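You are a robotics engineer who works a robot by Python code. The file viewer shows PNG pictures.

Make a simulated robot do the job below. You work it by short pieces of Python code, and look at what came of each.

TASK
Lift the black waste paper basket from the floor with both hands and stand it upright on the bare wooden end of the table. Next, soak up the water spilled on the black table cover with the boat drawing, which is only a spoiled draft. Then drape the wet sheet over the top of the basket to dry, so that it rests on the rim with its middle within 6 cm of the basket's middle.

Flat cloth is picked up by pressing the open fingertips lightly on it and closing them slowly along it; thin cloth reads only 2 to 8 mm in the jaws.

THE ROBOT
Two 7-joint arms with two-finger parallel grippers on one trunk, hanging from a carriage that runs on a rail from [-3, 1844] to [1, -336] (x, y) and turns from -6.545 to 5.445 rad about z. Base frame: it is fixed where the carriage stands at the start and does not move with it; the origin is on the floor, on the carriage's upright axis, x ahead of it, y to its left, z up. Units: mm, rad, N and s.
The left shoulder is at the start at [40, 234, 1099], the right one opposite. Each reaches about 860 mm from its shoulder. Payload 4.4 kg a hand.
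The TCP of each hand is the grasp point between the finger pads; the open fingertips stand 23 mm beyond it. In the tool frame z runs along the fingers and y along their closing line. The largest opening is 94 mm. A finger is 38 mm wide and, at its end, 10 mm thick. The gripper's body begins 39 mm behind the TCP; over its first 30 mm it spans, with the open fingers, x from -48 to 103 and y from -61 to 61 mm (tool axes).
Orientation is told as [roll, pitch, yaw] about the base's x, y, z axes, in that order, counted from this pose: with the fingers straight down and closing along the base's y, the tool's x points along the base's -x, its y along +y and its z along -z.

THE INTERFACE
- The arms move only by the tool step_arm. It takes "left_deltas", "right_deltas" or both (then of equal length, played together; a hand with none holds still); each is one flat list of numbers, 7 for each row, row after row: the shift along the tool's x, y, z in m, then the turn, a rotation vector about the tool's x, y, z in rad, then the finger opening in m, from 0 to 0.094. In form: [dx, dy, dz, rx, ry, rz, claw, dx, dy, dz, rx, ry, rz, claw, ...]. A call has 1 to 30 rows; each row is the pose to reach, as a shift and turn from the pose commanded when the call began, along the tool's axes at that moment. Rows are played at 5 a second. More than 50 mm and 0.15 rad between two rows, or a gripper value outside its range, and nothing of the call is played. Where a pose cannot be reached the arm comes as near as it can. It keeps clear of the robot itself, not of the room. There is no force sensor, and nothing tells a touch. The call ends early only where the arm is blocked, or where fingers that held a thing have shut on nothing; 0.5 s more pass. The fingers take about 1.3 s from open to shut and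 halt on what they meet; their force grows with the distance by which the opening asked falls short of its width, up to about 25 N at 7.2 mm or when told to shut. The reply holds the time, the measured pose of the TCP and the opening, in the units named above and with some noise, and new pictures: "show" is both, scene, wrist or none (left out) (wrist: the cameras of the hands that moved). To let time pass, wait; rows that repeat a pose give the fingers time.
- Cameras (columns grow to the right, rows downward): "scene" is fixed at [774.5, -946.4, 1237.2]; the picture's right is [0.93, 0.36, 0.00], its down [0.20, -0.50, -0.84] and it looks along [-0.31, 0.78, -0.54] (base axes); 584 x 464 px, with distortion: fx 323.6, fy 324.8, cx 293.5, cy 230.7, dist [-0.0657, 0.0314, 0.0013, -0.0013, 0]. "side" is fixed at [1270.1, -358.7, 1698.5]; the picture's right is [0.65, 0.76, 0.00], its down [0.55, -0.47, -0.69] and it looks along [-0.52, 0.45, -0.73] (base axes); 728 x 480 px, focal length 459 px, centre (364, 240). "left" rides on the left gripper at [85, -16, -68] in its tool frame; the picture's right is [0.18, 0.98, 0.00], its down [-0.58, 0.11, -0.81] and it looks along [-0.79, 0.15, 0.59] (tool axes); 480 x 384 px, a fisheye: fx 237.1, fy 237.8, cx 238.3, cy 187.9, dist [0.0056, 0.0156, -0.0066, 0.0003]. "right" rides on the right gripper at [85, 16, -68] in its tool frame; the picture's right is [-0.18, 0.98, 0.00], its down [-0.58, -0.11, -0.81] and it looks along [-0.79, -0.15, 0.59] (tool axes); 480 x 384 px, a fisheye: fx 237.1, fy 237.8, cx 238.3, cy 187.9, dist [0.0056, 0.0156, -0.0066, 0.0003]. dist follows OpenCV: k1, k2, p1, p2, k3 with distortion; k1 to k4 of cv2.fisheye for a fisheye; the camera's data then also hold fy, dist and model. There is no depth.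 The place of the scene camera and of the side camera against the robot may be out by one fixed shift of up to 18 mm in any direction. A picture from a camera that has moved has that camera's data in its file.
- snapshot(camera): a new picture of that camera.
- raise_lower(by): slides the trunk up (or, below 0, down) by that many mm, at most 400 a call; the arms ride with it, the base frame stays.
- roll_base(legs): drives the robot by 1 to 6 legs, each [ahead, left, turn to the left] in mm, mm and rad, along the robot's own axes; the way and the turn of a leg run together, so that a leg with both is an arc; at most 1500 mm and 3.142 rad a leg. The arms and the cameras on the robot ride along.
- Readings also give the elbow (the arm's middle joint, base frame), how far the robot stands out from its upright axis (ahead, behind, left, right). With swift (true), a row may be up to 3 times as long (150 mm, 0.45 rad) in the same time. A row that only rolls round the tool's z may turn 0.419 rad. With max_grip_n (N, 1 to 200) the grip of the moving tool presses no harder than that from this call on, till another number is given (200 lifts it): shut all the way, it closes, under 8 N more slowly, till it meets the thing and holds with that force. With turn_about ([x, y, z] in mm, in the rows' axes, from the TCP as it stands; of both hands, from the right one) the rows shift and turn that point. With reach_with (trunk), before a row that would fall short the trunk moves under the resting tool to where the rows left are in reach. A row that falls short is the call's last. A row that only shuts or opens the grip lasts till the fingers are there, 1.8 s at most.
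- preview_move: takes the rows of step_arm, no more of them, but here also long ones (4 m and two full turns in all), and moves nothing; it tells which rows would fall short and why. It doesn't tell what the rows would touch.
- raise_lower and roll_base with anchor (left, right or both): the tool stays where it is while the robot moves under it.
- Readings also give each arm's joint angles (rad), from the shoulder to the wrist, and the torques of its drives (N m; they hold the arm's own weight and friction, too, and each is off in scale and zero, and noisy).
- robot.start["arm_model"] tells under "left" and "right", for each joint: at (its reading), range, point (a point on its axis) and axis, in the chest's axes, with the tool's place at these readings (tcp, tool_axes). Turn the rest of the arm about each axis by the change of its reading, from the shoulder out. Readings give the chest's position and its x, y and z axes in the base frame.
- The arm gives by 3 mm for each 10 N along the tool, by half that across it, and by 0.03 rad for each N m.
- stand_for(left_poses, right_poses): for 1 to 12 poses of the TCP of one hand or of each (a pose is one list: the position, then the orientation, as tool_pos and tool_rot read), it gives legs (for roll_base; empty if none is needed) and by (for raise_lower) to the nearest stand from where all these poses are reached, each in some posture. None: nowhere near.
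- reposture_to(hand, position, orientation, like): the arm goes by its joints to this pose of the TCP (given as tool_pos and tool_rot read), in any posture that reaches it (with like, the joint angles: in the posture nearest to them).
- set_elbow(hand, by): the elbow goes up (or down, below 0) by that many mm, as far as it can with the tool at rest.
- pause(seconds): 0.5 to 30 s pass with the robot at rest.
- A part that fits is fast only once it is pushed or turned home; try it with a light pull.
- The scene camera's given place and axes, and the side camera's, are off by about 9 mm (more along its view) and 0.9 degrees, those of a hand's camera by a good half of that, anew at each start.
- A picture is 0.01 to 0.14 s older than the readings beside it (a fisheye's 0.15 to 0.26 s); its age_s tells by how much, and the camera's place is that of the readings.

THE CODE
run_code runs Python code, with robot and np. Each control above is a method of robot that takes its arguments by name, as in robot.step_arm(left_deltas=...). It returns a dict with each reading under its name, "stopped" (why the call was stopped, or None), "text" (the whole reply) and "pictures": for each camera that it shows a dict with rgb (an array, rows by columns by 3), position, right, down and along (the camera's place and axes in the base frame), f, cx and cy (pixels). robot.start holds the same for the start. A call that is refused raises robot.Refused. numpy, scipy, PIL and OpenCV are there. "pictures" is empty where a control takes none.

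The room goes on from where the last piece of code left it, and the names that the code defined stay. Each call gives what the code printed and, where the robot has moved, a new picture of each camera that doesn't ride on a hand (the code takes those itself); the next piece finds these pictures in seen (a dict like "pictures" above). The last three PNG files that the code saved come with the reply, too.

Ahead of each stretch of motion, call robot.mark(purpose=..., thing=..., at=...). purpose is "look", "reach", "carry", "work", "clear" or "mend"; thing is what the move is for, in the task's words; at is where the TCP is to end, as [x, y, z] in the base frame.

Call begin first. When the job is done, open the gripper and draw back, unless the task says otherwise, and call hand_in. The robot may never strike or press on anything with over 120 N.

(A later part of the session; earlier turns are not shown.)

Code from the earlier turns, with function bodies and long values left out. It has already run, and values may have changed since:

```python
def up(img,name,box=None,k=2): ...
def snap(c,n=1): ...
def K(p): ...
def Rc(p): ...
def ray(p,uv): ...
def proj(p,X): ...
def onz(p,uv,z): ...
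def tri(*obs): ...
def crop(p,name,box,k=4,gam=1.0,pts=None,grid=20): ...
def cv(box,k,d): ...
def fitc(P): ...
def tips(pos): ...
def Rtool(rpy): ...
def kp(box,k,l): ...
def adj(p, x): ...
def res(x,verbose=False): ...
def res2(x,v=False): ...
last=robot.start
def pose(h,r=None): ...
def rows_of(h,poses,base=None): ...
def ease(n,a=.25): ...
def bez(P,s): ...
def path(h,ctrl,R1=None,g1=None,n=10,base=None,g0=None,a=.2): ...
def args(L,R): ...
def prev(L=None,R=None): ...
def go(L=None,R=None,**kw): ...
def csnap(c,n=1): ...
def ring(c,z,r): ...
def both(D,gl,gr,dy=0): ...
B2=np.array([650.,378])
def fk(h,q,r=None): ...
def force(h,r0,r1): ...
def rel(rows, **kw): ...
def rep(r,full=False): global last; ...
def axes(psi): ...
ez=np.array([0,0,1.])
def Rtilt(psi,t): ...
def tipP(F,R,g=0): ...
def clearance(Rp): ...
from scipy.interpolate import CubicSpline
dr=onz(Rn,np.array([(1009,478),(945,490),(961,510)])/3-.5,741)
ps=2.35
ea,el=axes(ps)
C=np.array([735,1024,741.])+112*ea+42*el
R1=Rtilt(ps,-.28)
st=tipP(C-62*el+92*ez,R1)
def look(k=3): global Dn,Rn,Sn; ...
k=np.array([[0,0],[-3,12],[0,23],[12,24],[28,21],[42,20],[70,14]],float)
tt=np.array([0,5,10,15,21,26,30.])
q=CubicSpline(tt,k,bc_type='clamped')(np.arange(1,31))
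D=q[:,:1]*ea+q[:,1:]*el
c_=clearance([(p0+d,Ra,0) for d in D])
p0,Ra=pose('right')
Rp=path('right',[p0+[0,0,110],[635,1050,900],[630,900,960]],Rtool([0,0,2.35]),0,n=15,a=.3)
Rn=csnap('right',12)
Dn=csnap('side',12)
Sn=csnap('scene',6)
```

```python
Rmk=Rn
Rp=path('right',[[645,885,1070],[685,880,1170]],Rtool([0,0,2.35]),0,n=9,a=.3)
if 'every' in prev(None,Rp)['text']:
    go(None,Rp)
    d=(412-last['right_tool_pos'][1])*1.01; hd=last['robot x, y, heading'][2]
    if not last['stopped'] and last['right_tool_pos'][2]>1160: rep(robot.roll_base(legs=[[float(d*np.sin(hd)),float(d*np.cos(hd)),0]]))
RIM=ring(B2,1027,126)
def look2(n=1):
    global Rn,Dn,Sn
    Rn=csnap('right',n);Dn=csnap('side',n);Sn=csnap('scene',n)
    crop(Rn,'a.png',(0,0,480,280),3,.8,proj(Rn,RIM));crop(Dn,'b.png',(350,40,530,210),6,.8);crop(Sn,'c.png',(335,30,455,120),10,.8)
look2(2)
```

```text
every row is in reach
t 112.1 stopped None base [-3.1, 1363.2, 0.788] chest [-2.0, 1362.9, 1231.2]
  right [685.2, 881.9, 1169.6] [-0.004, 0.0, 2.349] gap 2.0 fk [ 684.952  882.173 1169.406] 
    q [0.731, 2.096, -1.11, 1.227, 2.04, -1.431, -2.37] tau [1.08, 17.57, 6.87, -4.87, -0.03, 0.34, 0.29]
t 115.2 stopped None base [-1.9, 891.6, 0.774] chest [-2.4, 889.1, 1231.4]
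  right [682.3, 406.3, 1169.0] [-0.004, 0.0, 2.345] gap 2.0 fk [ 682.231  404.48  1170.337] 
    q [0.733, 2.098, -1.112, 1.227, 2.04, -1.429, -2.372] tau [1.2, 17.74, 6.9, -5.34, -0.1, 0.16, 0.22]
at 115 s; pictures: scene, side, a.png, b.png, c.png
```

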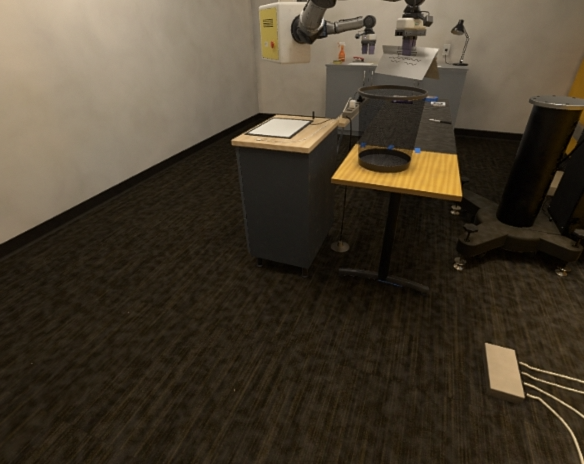

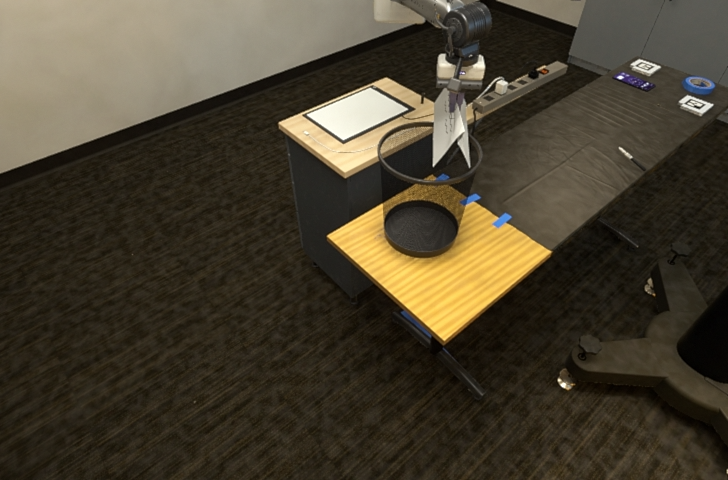

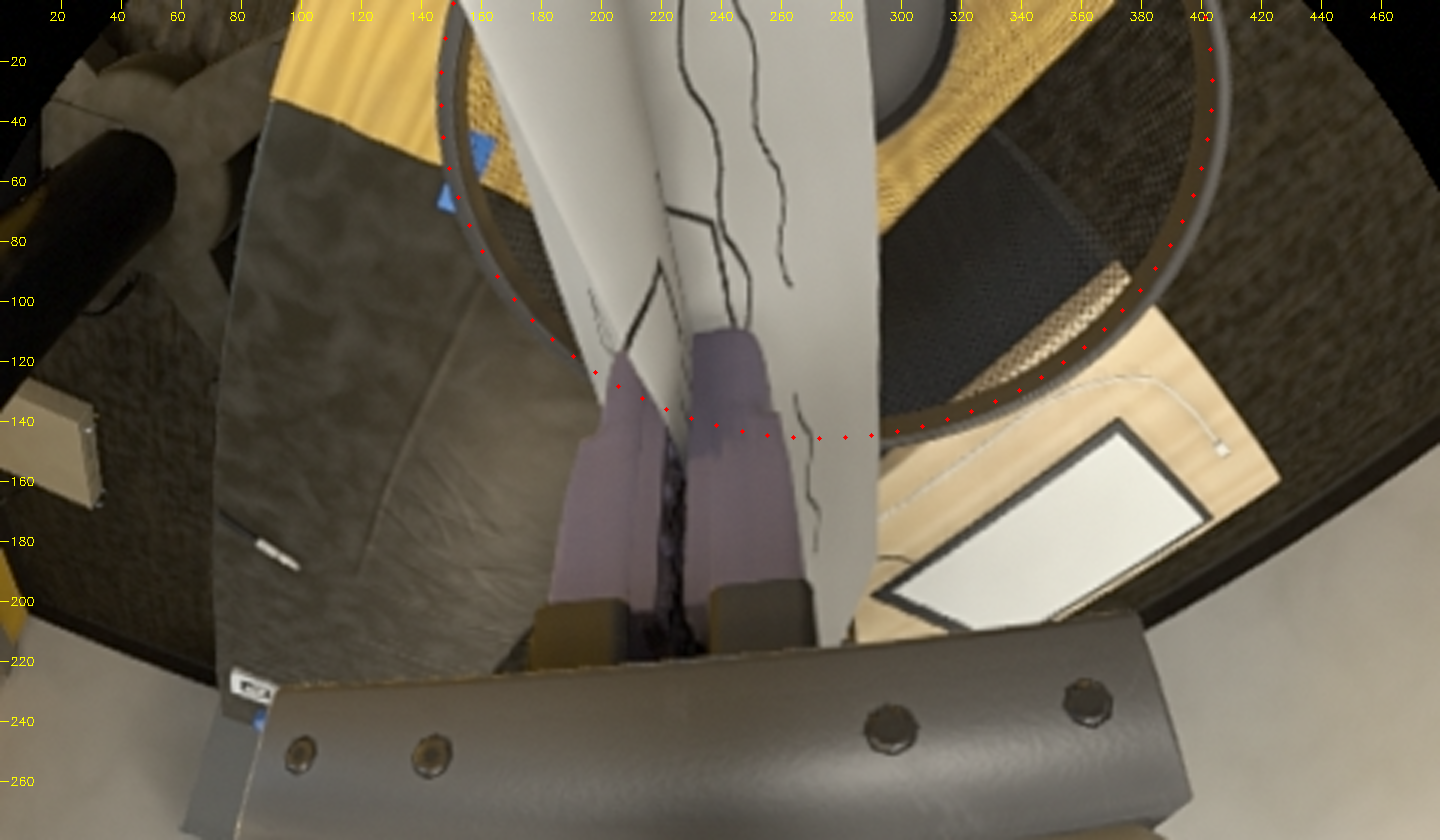

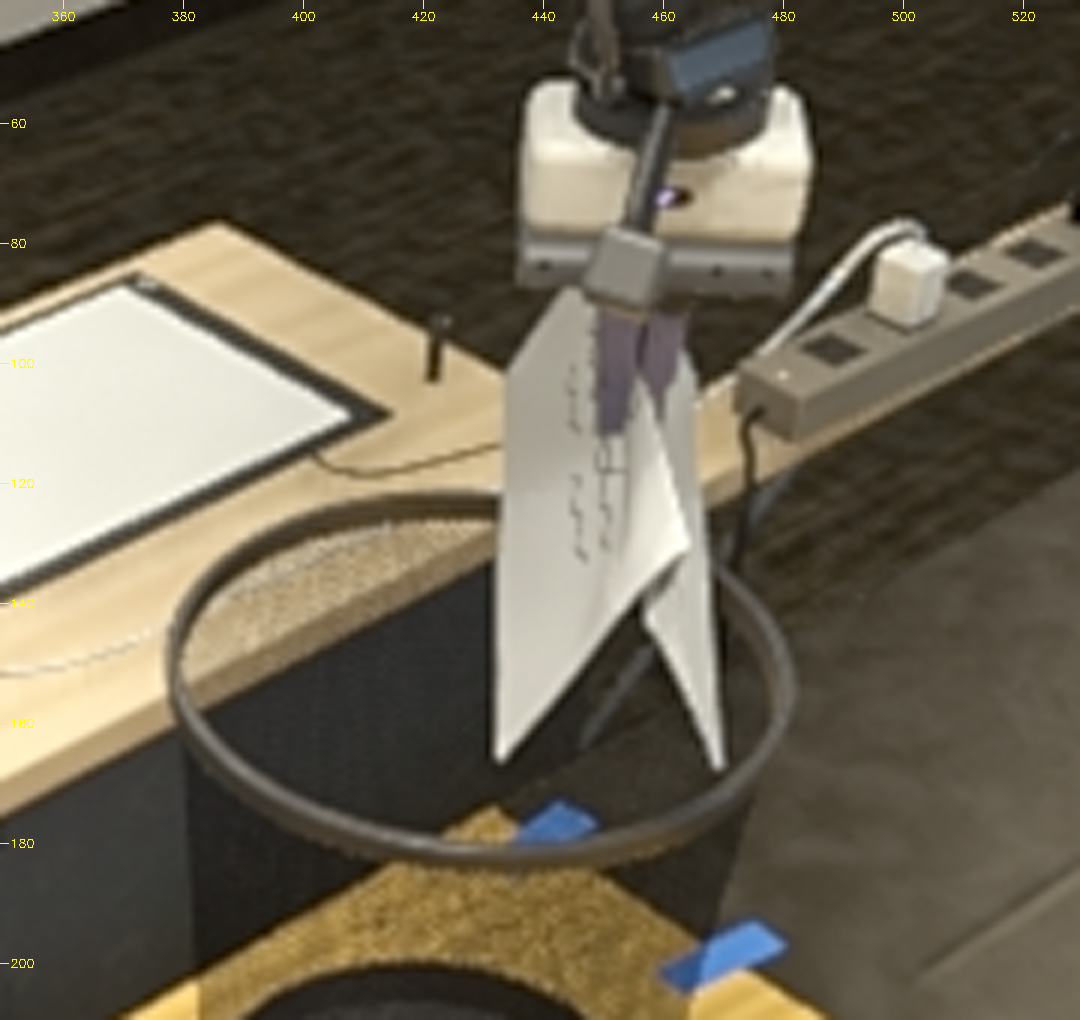

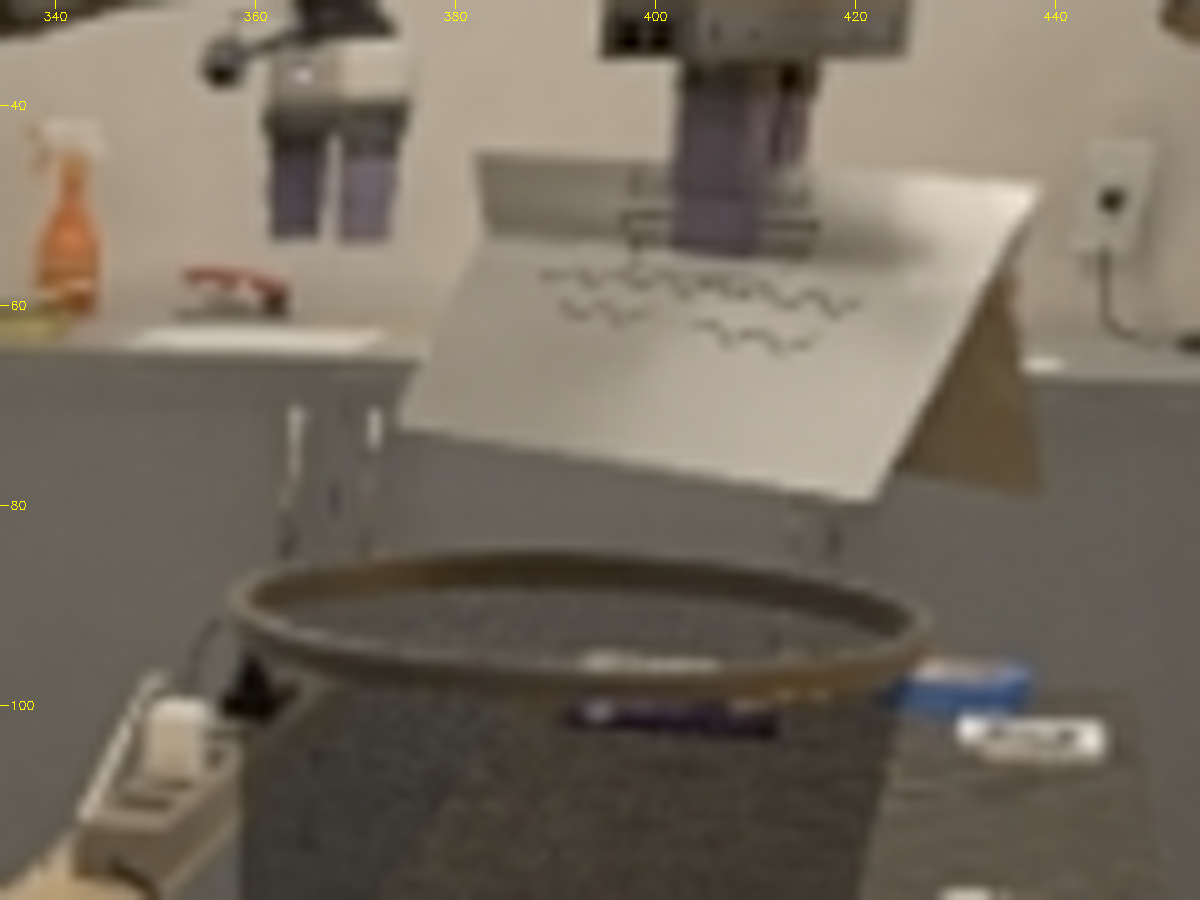

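```python
p0,Ra=pose('right'); ps=2.345; ea,el=axes(ps)
cS=cv((335,30),10,dict(ln=(875,502),lf=(399,427),rn=(1044,494),tn=(1042,186)))
cD=cv((350,40),6,dict(ln=(498,767),lf=(505,372),rn=(721,774),tn=(689,546)))
for n in cS:
    X,e=tri((Sn,cS[n]),(Dn,cD[n])); print(n,X,e,'a,l,z',np.array([ea,el,ez])@(X-p0))
rD=np.array(list(cv((350,40),6,dict(enumerate([(420,497),(290,520),(205,580),(173,660),(215,750),(330,825),(500,856),(660,828),(760,765),(789,690),(765,610)]))).values()))
rR=np.array(list(cv((0,0),3,dict(enumerate([(452,15),(446,100),(460,200),(505,290),(560,348),(900,441),(1020,410),(1130,322),(1200,200),(1222,90),(1212,10)]))).values()))
for z in (1024,1027,1030): print(z,fitc(onz(Dn,rD,z)),fitc(onz(Rn,rR,z)))
print('tip px',(proj(Dn,p0-23*ez-19*ea-6*el)-[350,40]+.5)*6,(proj(Sn,[p0-23*ez-19*ea-11*el,p0-23*ez+19*ea-11*el])-[335,30]+.5)*10)
```

```text
ln [ 749.2  275.6 1081.4] [array([-0.1, -0.1]), array([0.1, 0.2])] a,l,z [-140.221  -43.546  -87.6  ]
lf [ 555.5  483.6 1077.2] [array([-0.5, -0.7]), array([0.6, 1.3])] a,l,z [143.92  -36.615 -91.8  ]
rn [ 802.8  337.1 1078.8] [array([-0.1, -0.1]), array([0.1, 0.2])] a,l,z [-133.724   37.774  -90.2  ]
tn [ 784.   319.2 1173.6] [array([-0.1, -0.1]), array([0.1, 0.2])] a,l,z [-133.378   11.818    4.6  ]
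1024 [644.1 381.7 128.    1.3] [644.1 379.9 130.2   1.4]
1027 [646.9 378.4 127.4   1.3] [645.2 379.3 128.4   1.4]
1030 [649.7 375.1 126.9   1.3] [646.4 378.7 126.6   1.3]
tip px [[613.738 439.546]] [[739.94  256.343]
 [670.632 248.963]]
at 115 s; pictures: none, as the robot has not moved
```

```python
B2=np.array([647.,378.5]); RIM=ring(B2,1029,126.5)
C=np.r_[B2,1032]-3.5*ea
robot.mark(purpose='carry',thing='wet sheet',at=[float(C[0]),float(C[1]),1072])
Rp=[tipP(C+l_*el+z_*ez,Rtilt(ps,t_)) for l_,z_,t_ in [(45,108,.06),(46,98,.14),(46,87,.21),(43,78,.24),(33,71,.24),(22,64,.24),(12,57,.23),(4,50,.19),(0,42,.14),(0,34,.08),(0,27,.03),(0,22,0),(0,18,0)]]
if 'every' in prev(None,Rp)['text']: go(None,Rp)
look2(2)
```

```text
every row is in reach
t 118.4 stopped None base [-1.9, 891.2, 0.776] chest [-2.5, 889.0, 1231.4]
  right [649.9, 374.7, 1073.2] [0.004, -0.001, 2.341] gap 2.0 fk [ 649.231  375.11  1072.487] 
    q [0.86, 2.098, -1.445, 1.314, 2.058, -1.201, -2.417] tau [-0.43, 16.24, 7.11, -4.93, -0.2, 0.3, 0.32]
at 118 s; pictures: scene, side, a.png, b.png, c.png
```

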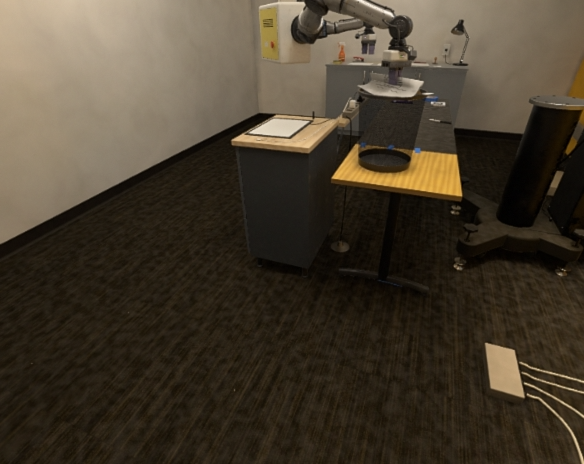

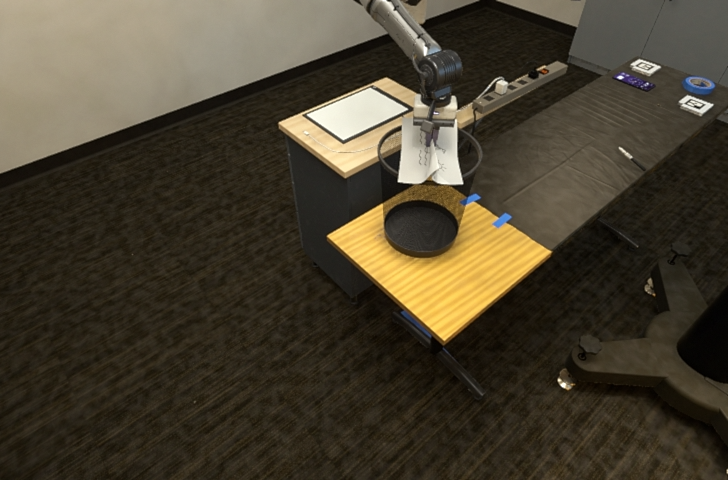

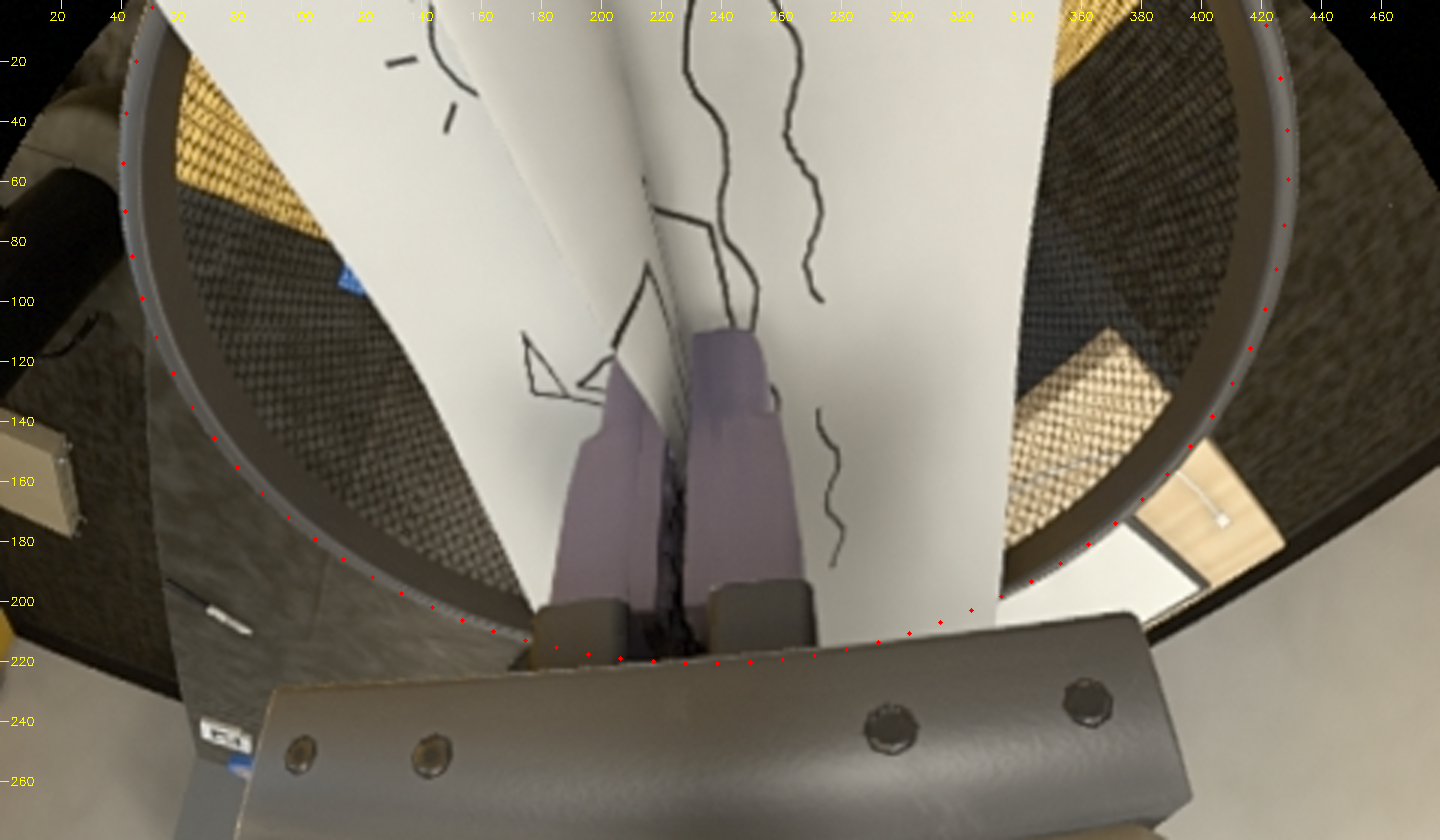

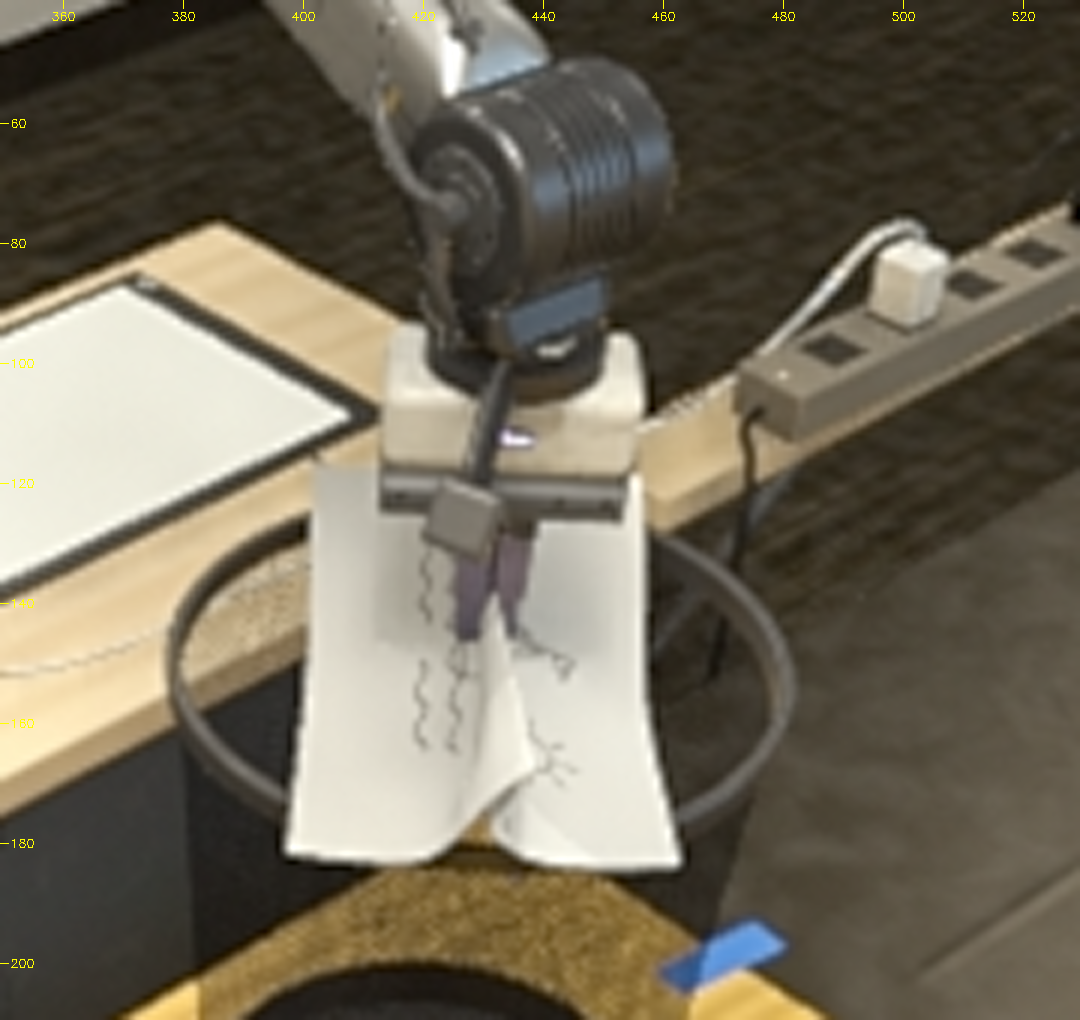

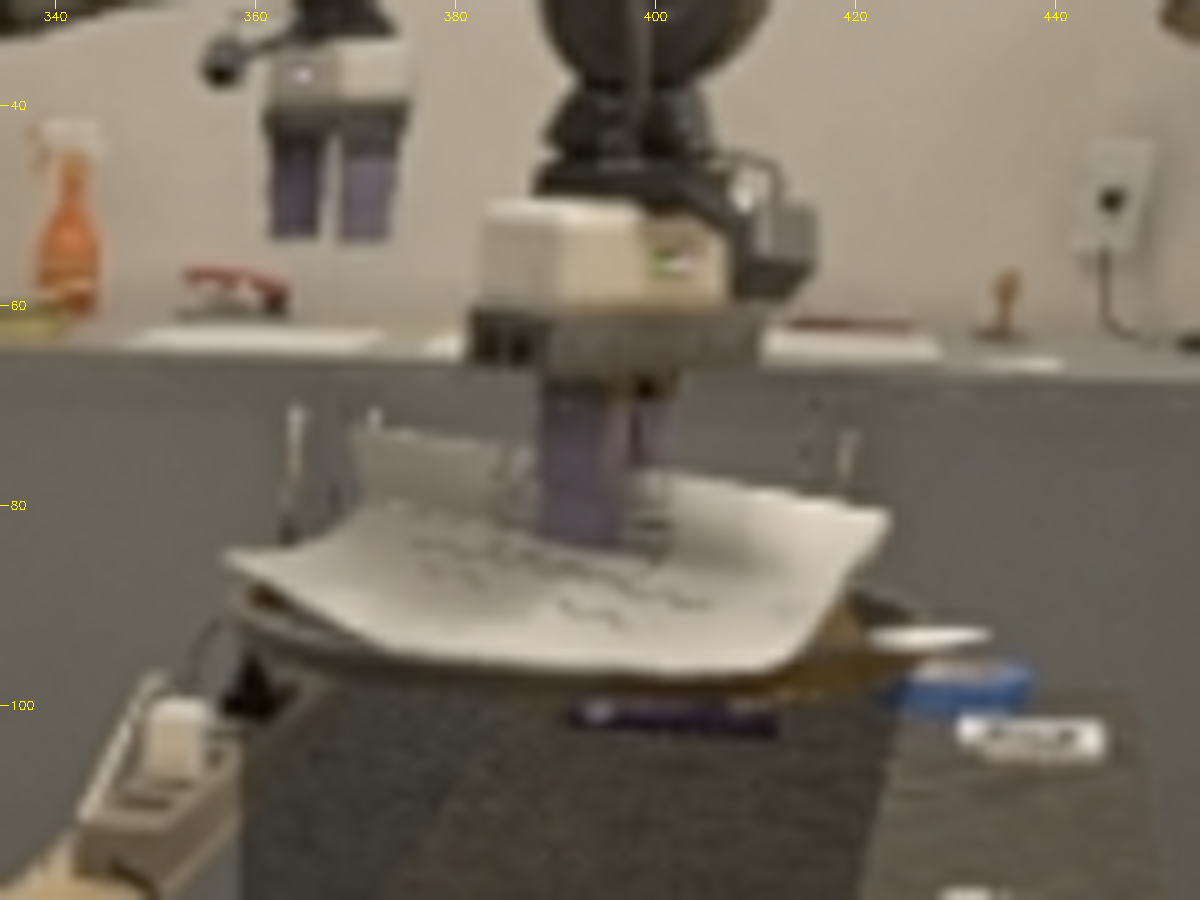

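```python
robot.mark(purpose='clear',thing='wet sheet',at=[650,375,1150])
rel([(0,0,-4,0),(0,0,-7,0),(0,0,-7,13),(0,0,-7,20),(0,0,-7,28)])
look2(2)
```

```text
t 120.3 stopped None base [-1.9, 891.2, 0.776] chest [-2.5, 889.0, 1231.4]
  right [650.2, 375.6, 1066.0] [0.003, -0.001, 2.343] gap 27.8 fk [ 649.527  374.527 1066.467] 
    q [0.864, 2.091, -1.459, 1.312, 2.056, -1.189, -2.417] tau [-0.37, 15.58, 6.88, -5.01, -0.11, 0.29, 0.27]
at 120 s; pictures: scene, side, a.png, b.png, c.png
```

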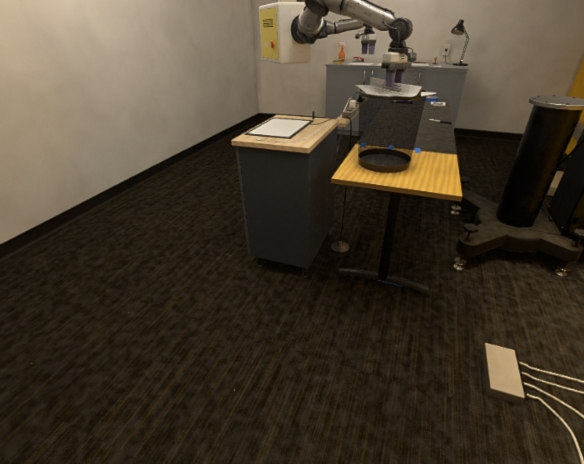

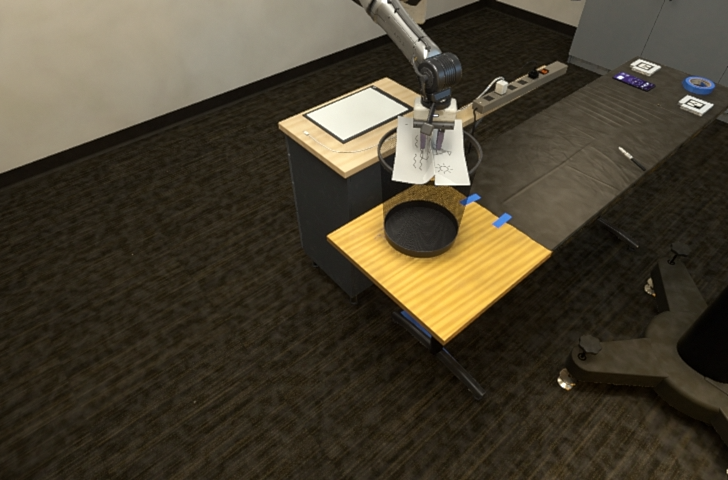

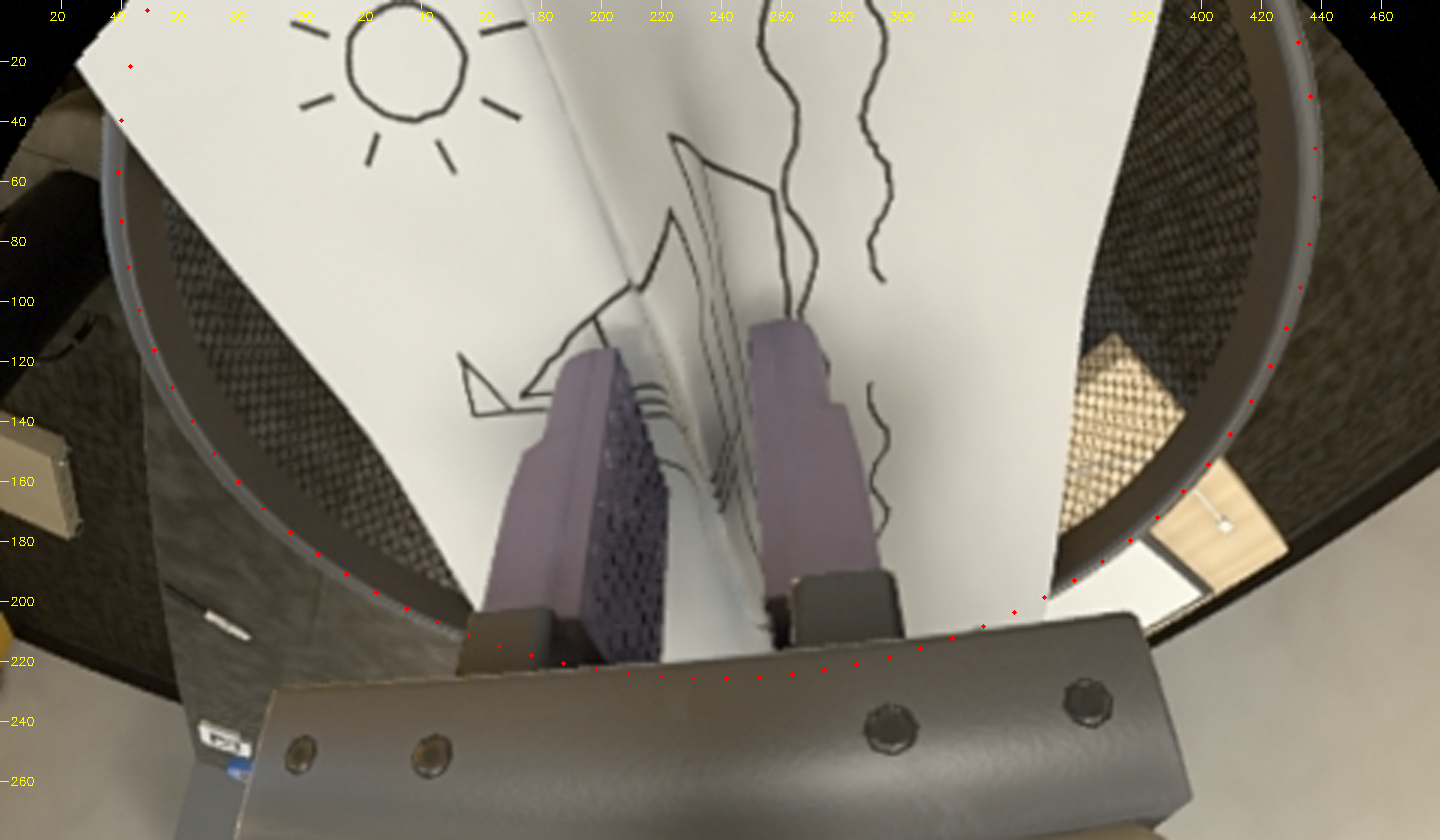

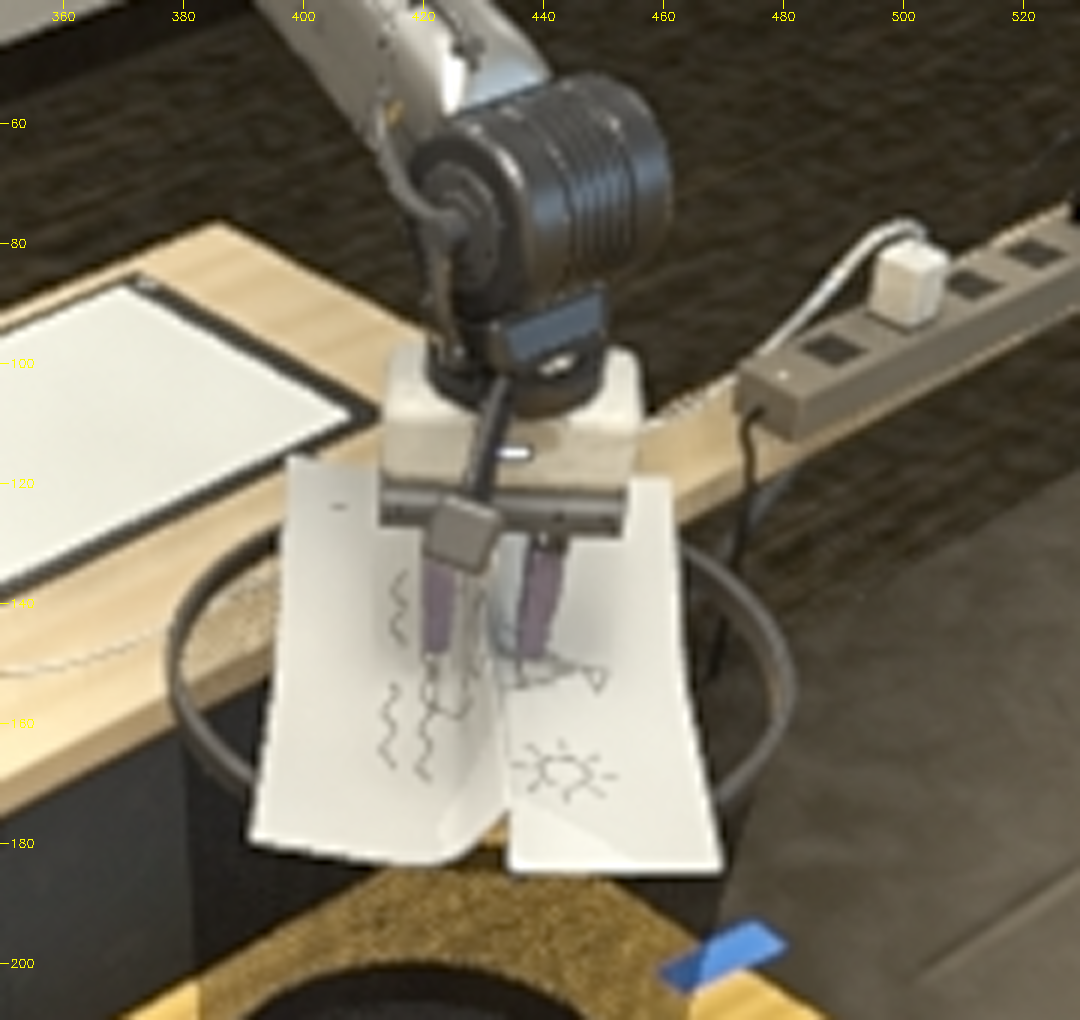

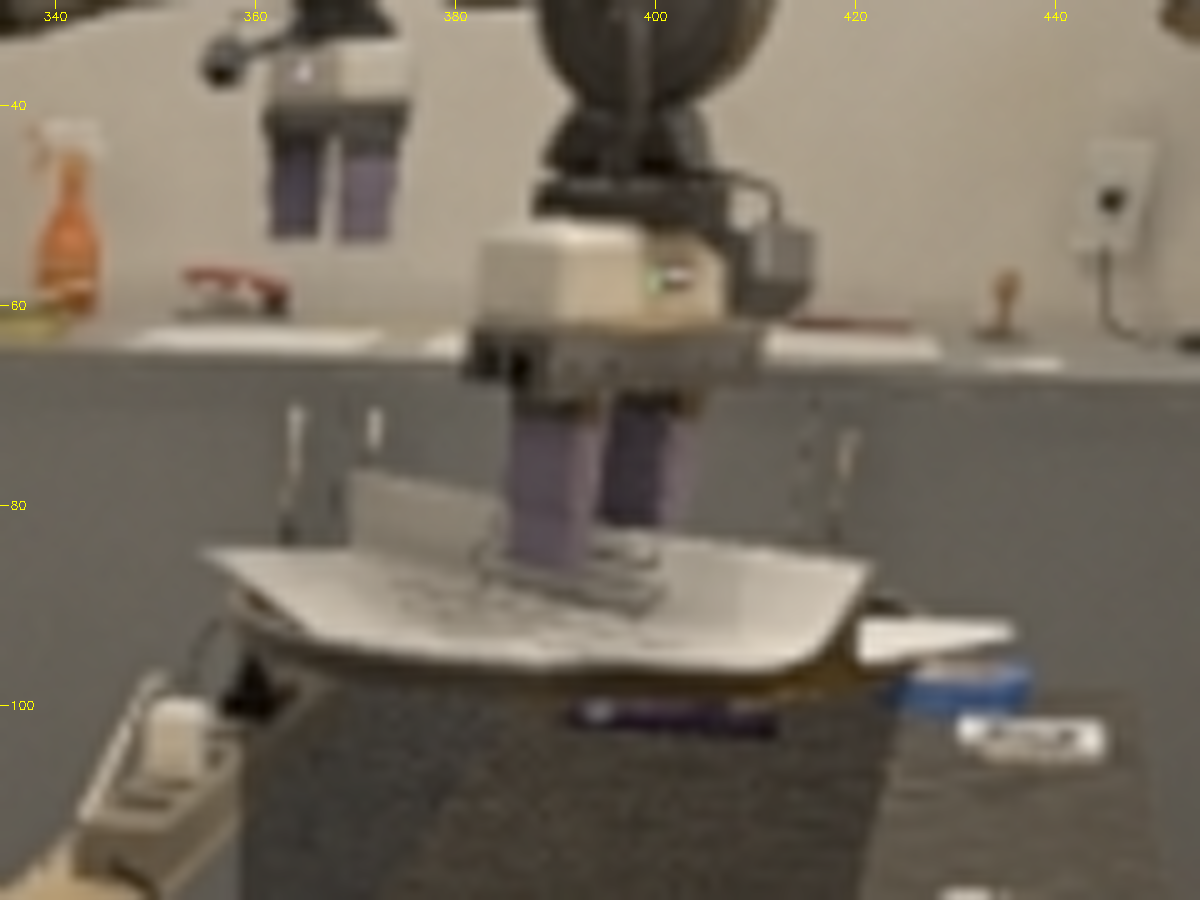

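```python
rel([(0,0,1,40),(0,0,3,50),(0,0,8,50),(0,0,18,50),(0,0,35,50),(0,0,58,50),(0,0,78,50),(0,0,88,50)])
look2(4)
```

```text
t 122.5 stopped None base [-1.9, 891.2, 0.776] chest [-1.0, 888.5, 1232.6]
  right [649.2, 375.5, 1156.0] [0.003, -0.001, 2.343] gap 50.1 fk [ 649.855  373.008 1156.291] 
    q [0.796, 2.168, -1.257, 1.281, 2.07, -1.37, -2.431] tau [-0.66, 15.84, 6.72, -5.73, -0.06, 0.23, 0.23]
at 123 s; pictures: scene, side, a.png, b.png, c.png
```

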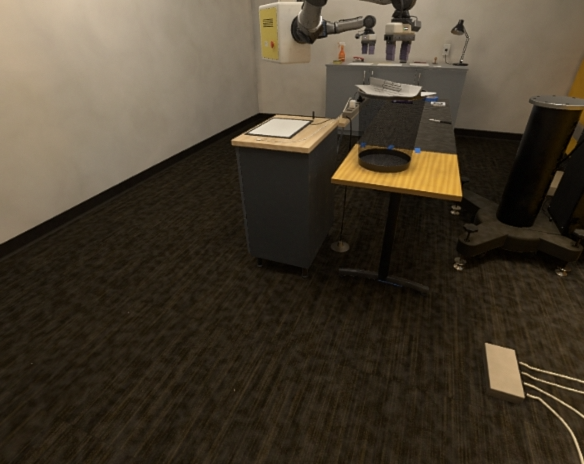

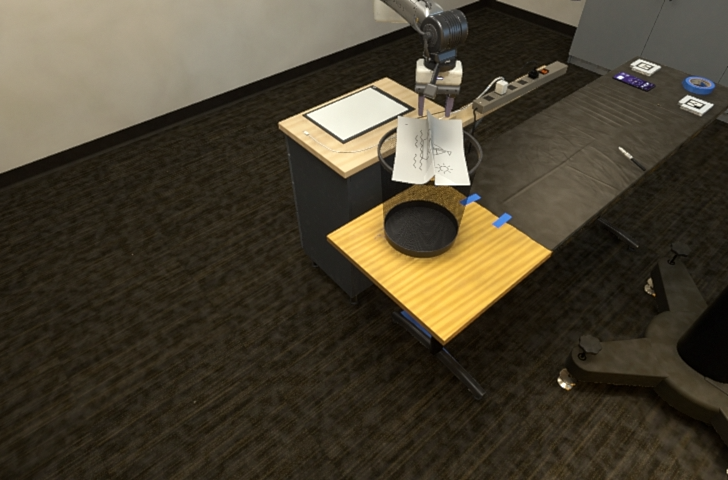

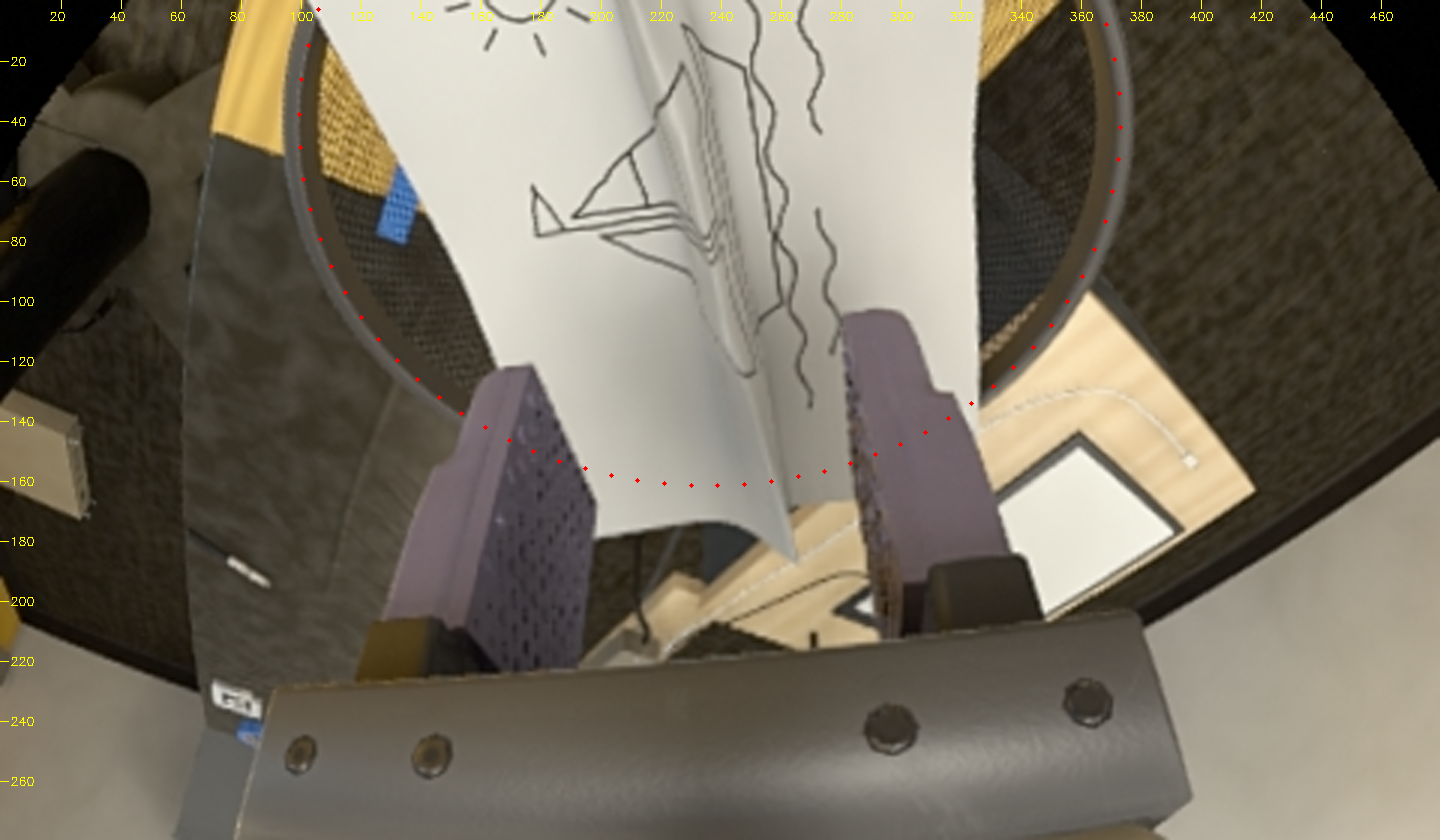

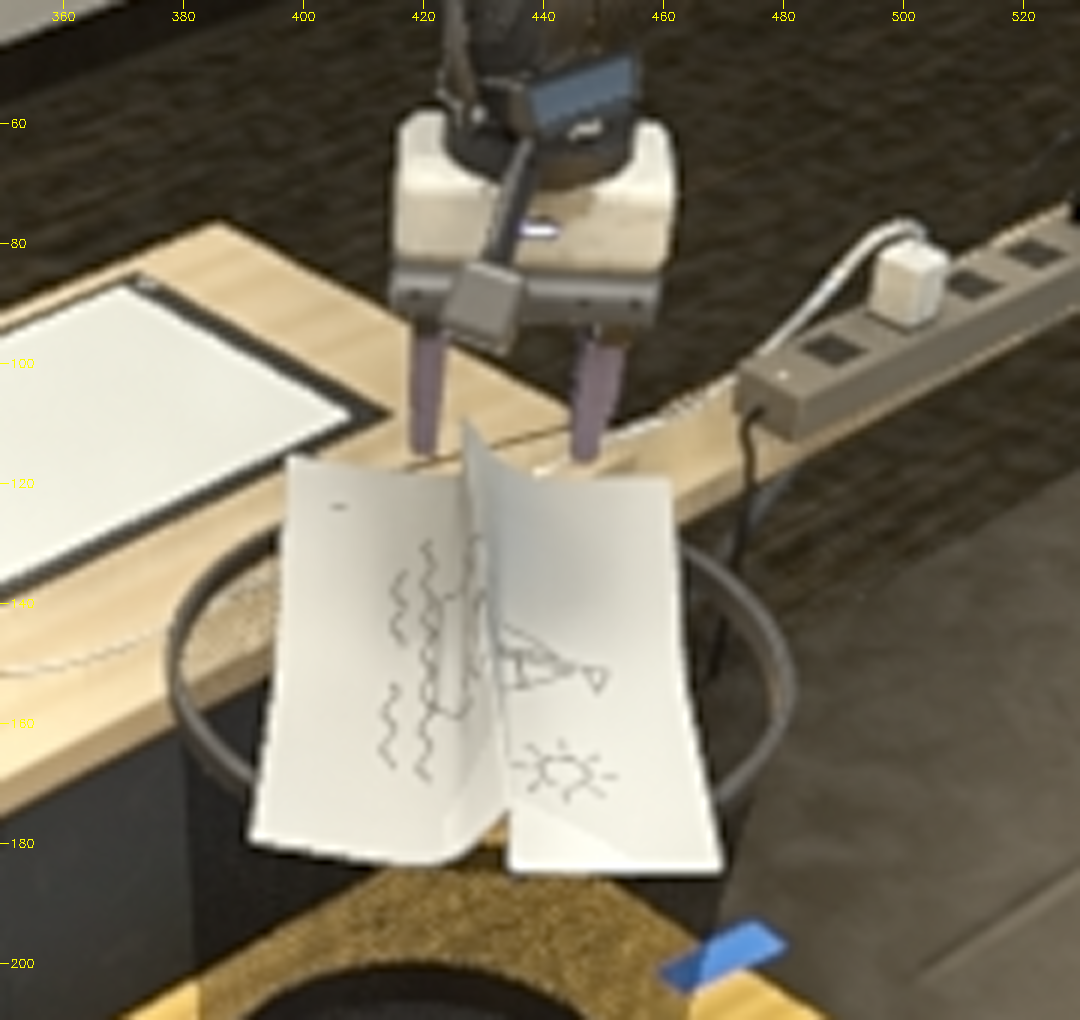

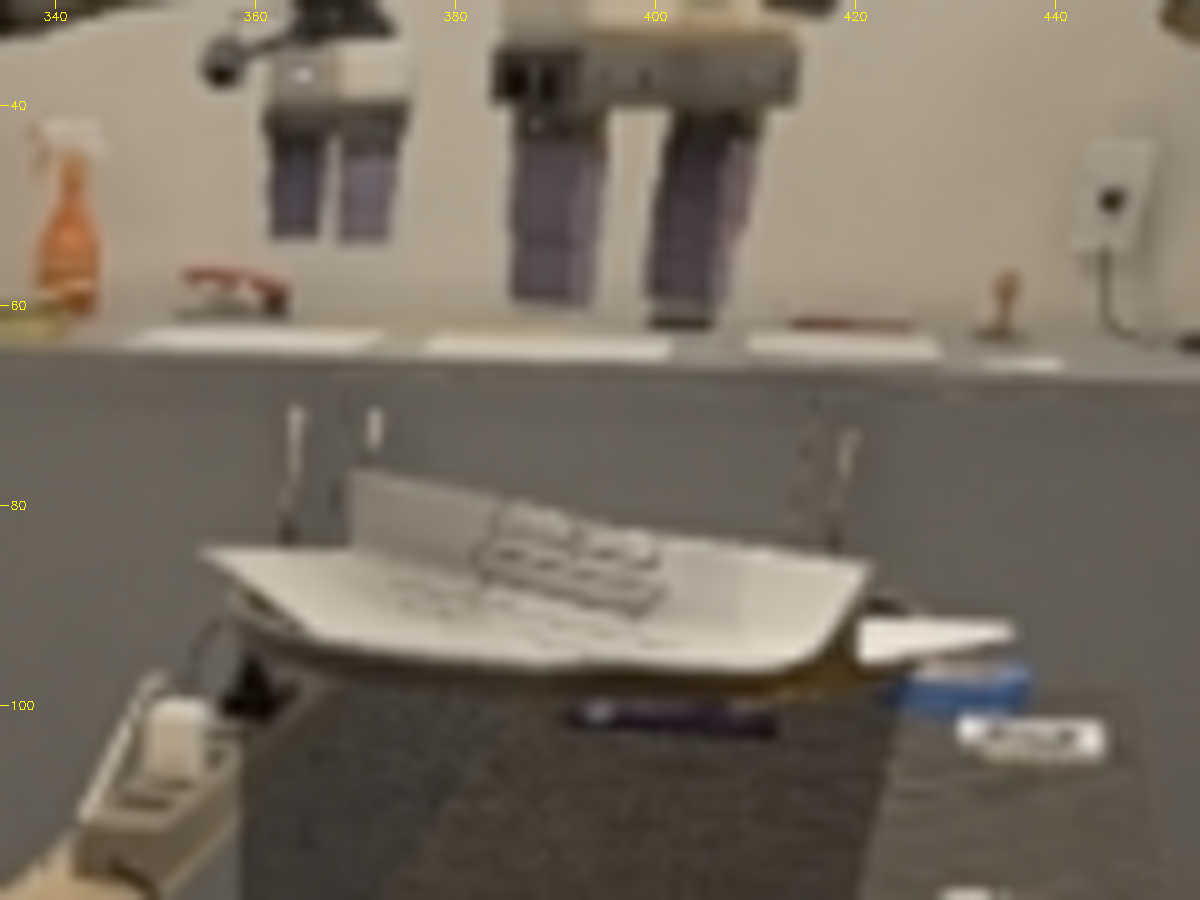

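```python
cS=cv((335,30),10,dict(lf=(200,551),rn=(1016,632),tn=(872,565),tf=(352,468),ln=(548,665)))
cD=cv((350,40),6,dict(lf=(287,456),rn=(724,873),tn=(507,812),tf=(464,418),ln=(248,841)))
XS={n:tri((Sn,cS[n]),(Dn,cD[n]))[0] for n in cS}; print(XS,(XS['lf']+XS['rn'])/2,(XS['tf']+XS['tn'])/2)
Dsheet,Ssheet=Dn,Sn
mk=onz(Rmk,list(cv((0,10),6,{0:(398,790),1:(72,537)}).values()),745); d=mk[1]-mk[0]; print(mk,mk.mean(0),np.degrees(np.arctan2(d[1],d[0])),np.linalg.norm(d))
mk=onz(Dn,list(cv((520,105),10,{0:(987,420),1:(1253,655)}).values()),745); d=mk[1]-mk[0]; print(mk,mk.mean(0),np.degrees(np.arctan2(d[1],d[0])),np.linalg.norm(d))
robot.mark(purpose='mend',thing='marker',at=[871,1186,765])
hd=last['robot x, y, heading'][2]; dd=335
rep(robot.roll_base(legs=[[float(dd*np.sin(hd)),float(dd*np.cos(hd)),0],[0,0,.6]]))
print(last['left_tool_pos'],last['left_elbow'],last['right_elbow'])
```

```text
{'lf': array([ 493. ,  413.9, 1036. ]), 'rn': array([ 804.2,  347.5, 1030.5]), 'tn': array([ 751.9,  280.2, 1060.7]), 'tf': array([ 543.4,  470.2, 1059.3]), 'ln': array([ 659.7,  231.9, 1025.1])} [ 648.6   380.7  1033.25] [ 647.65  375.2  1060.  ]
[[ 810.244 1212.227  745.   ]
 [ 936.907 1157.715  745.   ]] [ 873.576 1184.971  745.   ] -23.285530766695935 137.89513372912526
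[[ 807.434 1211.811  745.   ]
 [ 935.096 1152.58   745.   ]] [ 871.265 1182.196  745.   ] -24.88960564075737 140.73313591340553
t 126.5 stopped None base [-2.6, 1225.1, 1.385] chest [-1.9, 1226.0, 1231.4]
  right [826.7, 1176.6, 1155.3] [0.003, 0.0, 2.951] gap 50.1 fk [ 826.68  1175.176 1154.338] 
    q [0.796, 2.166, -1.257, 1.281, 2.07, -1.37, -2.431] tau [-0.32, 16.88, 6.9, -5.18, -0.04, 0.37, 0.23]
[-24.1, 1887.1, 1103.0] [-279.2, 1681.4, 1223.2] [535.2, 1043.9, 1370.7]
at 126 s; pictures: scene, side
```

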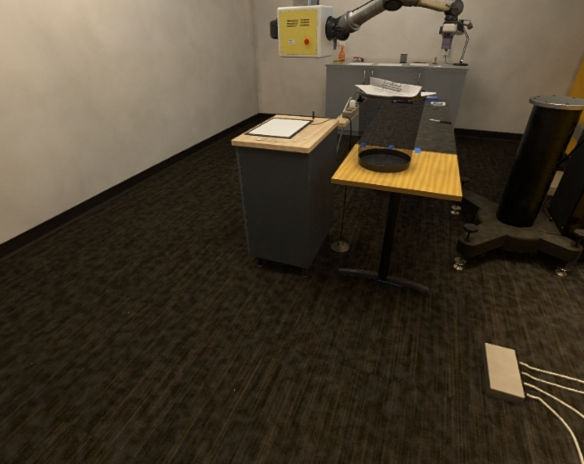

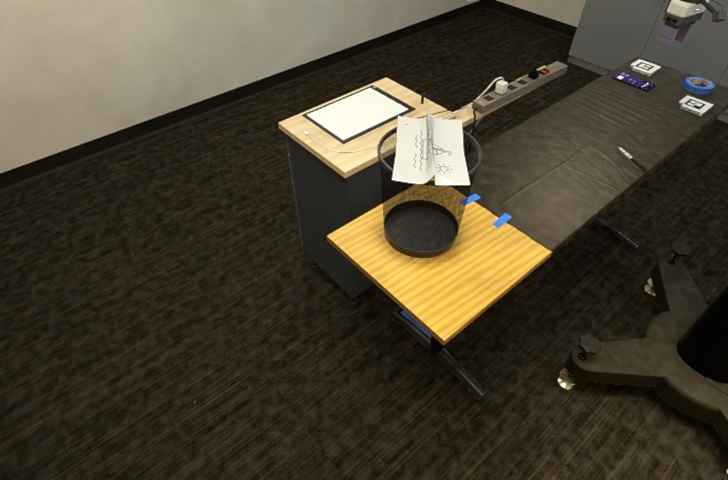

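```python
Rw=csnap('right',8)
rep(robot.raise_lower(by=-130))
Mc=np.array([872.,1184]); pm=np.pi+np.radians(-24)
Rp=path('right',[[870,1184,930],[*Mc,800]],Rtool([0,0,pm]),36,n=9,a=.3)
if 'every' in prev(None,Rp+[(np.r_[Mc,762],Rtool([0,0,pm]),36),(np.array([861,1163,762]),Rtool([0,0,np.pi-.91]),36)])['text']: go(None,Rp)
Rn=csnap('right',4)
crop(Rw,'b.png',(0,0,480,280),3,.65);crop(Rn,'a.png',(0,0,480,280),3,.8,proj(Rn,[[810,1212,745],[872,1184,745],[936,1156,745]]))
```

```text
t 128.6 stopped None base [-2.6, 1225.2, 1.385] chest [-1.8, 1226.5, 1102.2]
  right [827.2, 1176.3, 1026.2] [0.003, 0.0, 2.951] gap 50.1 fk [ 827.022 1175.984 1025.257] 
    q [0.799, 2.166, -1.257, 1.281, 2.068, -1.37, -2.431] tau [0.07, 16.09, 6.58, -4.9, -0.14, 0.37, 0.24]
every row is in reach
t 130.6 stopped None base [-2.6, 1225.1, 1.385] chest [-2.0, 1226.3, 1102.2]
  right [870.8, 1183.9, 798.6] [0.002, -0.006, 2.723] gap 36.1 fk [ 870.657 1183.799  797.498] 
    q [0.956, 1.768, -1.838, 0.939, 2.276, -0.997, -2.4] tau [1.84, 15.82, 4.33, -6.33, -0.18, 0.33, 0.29]
at 131 s; pictures: scene, side, b.png, a.png
```

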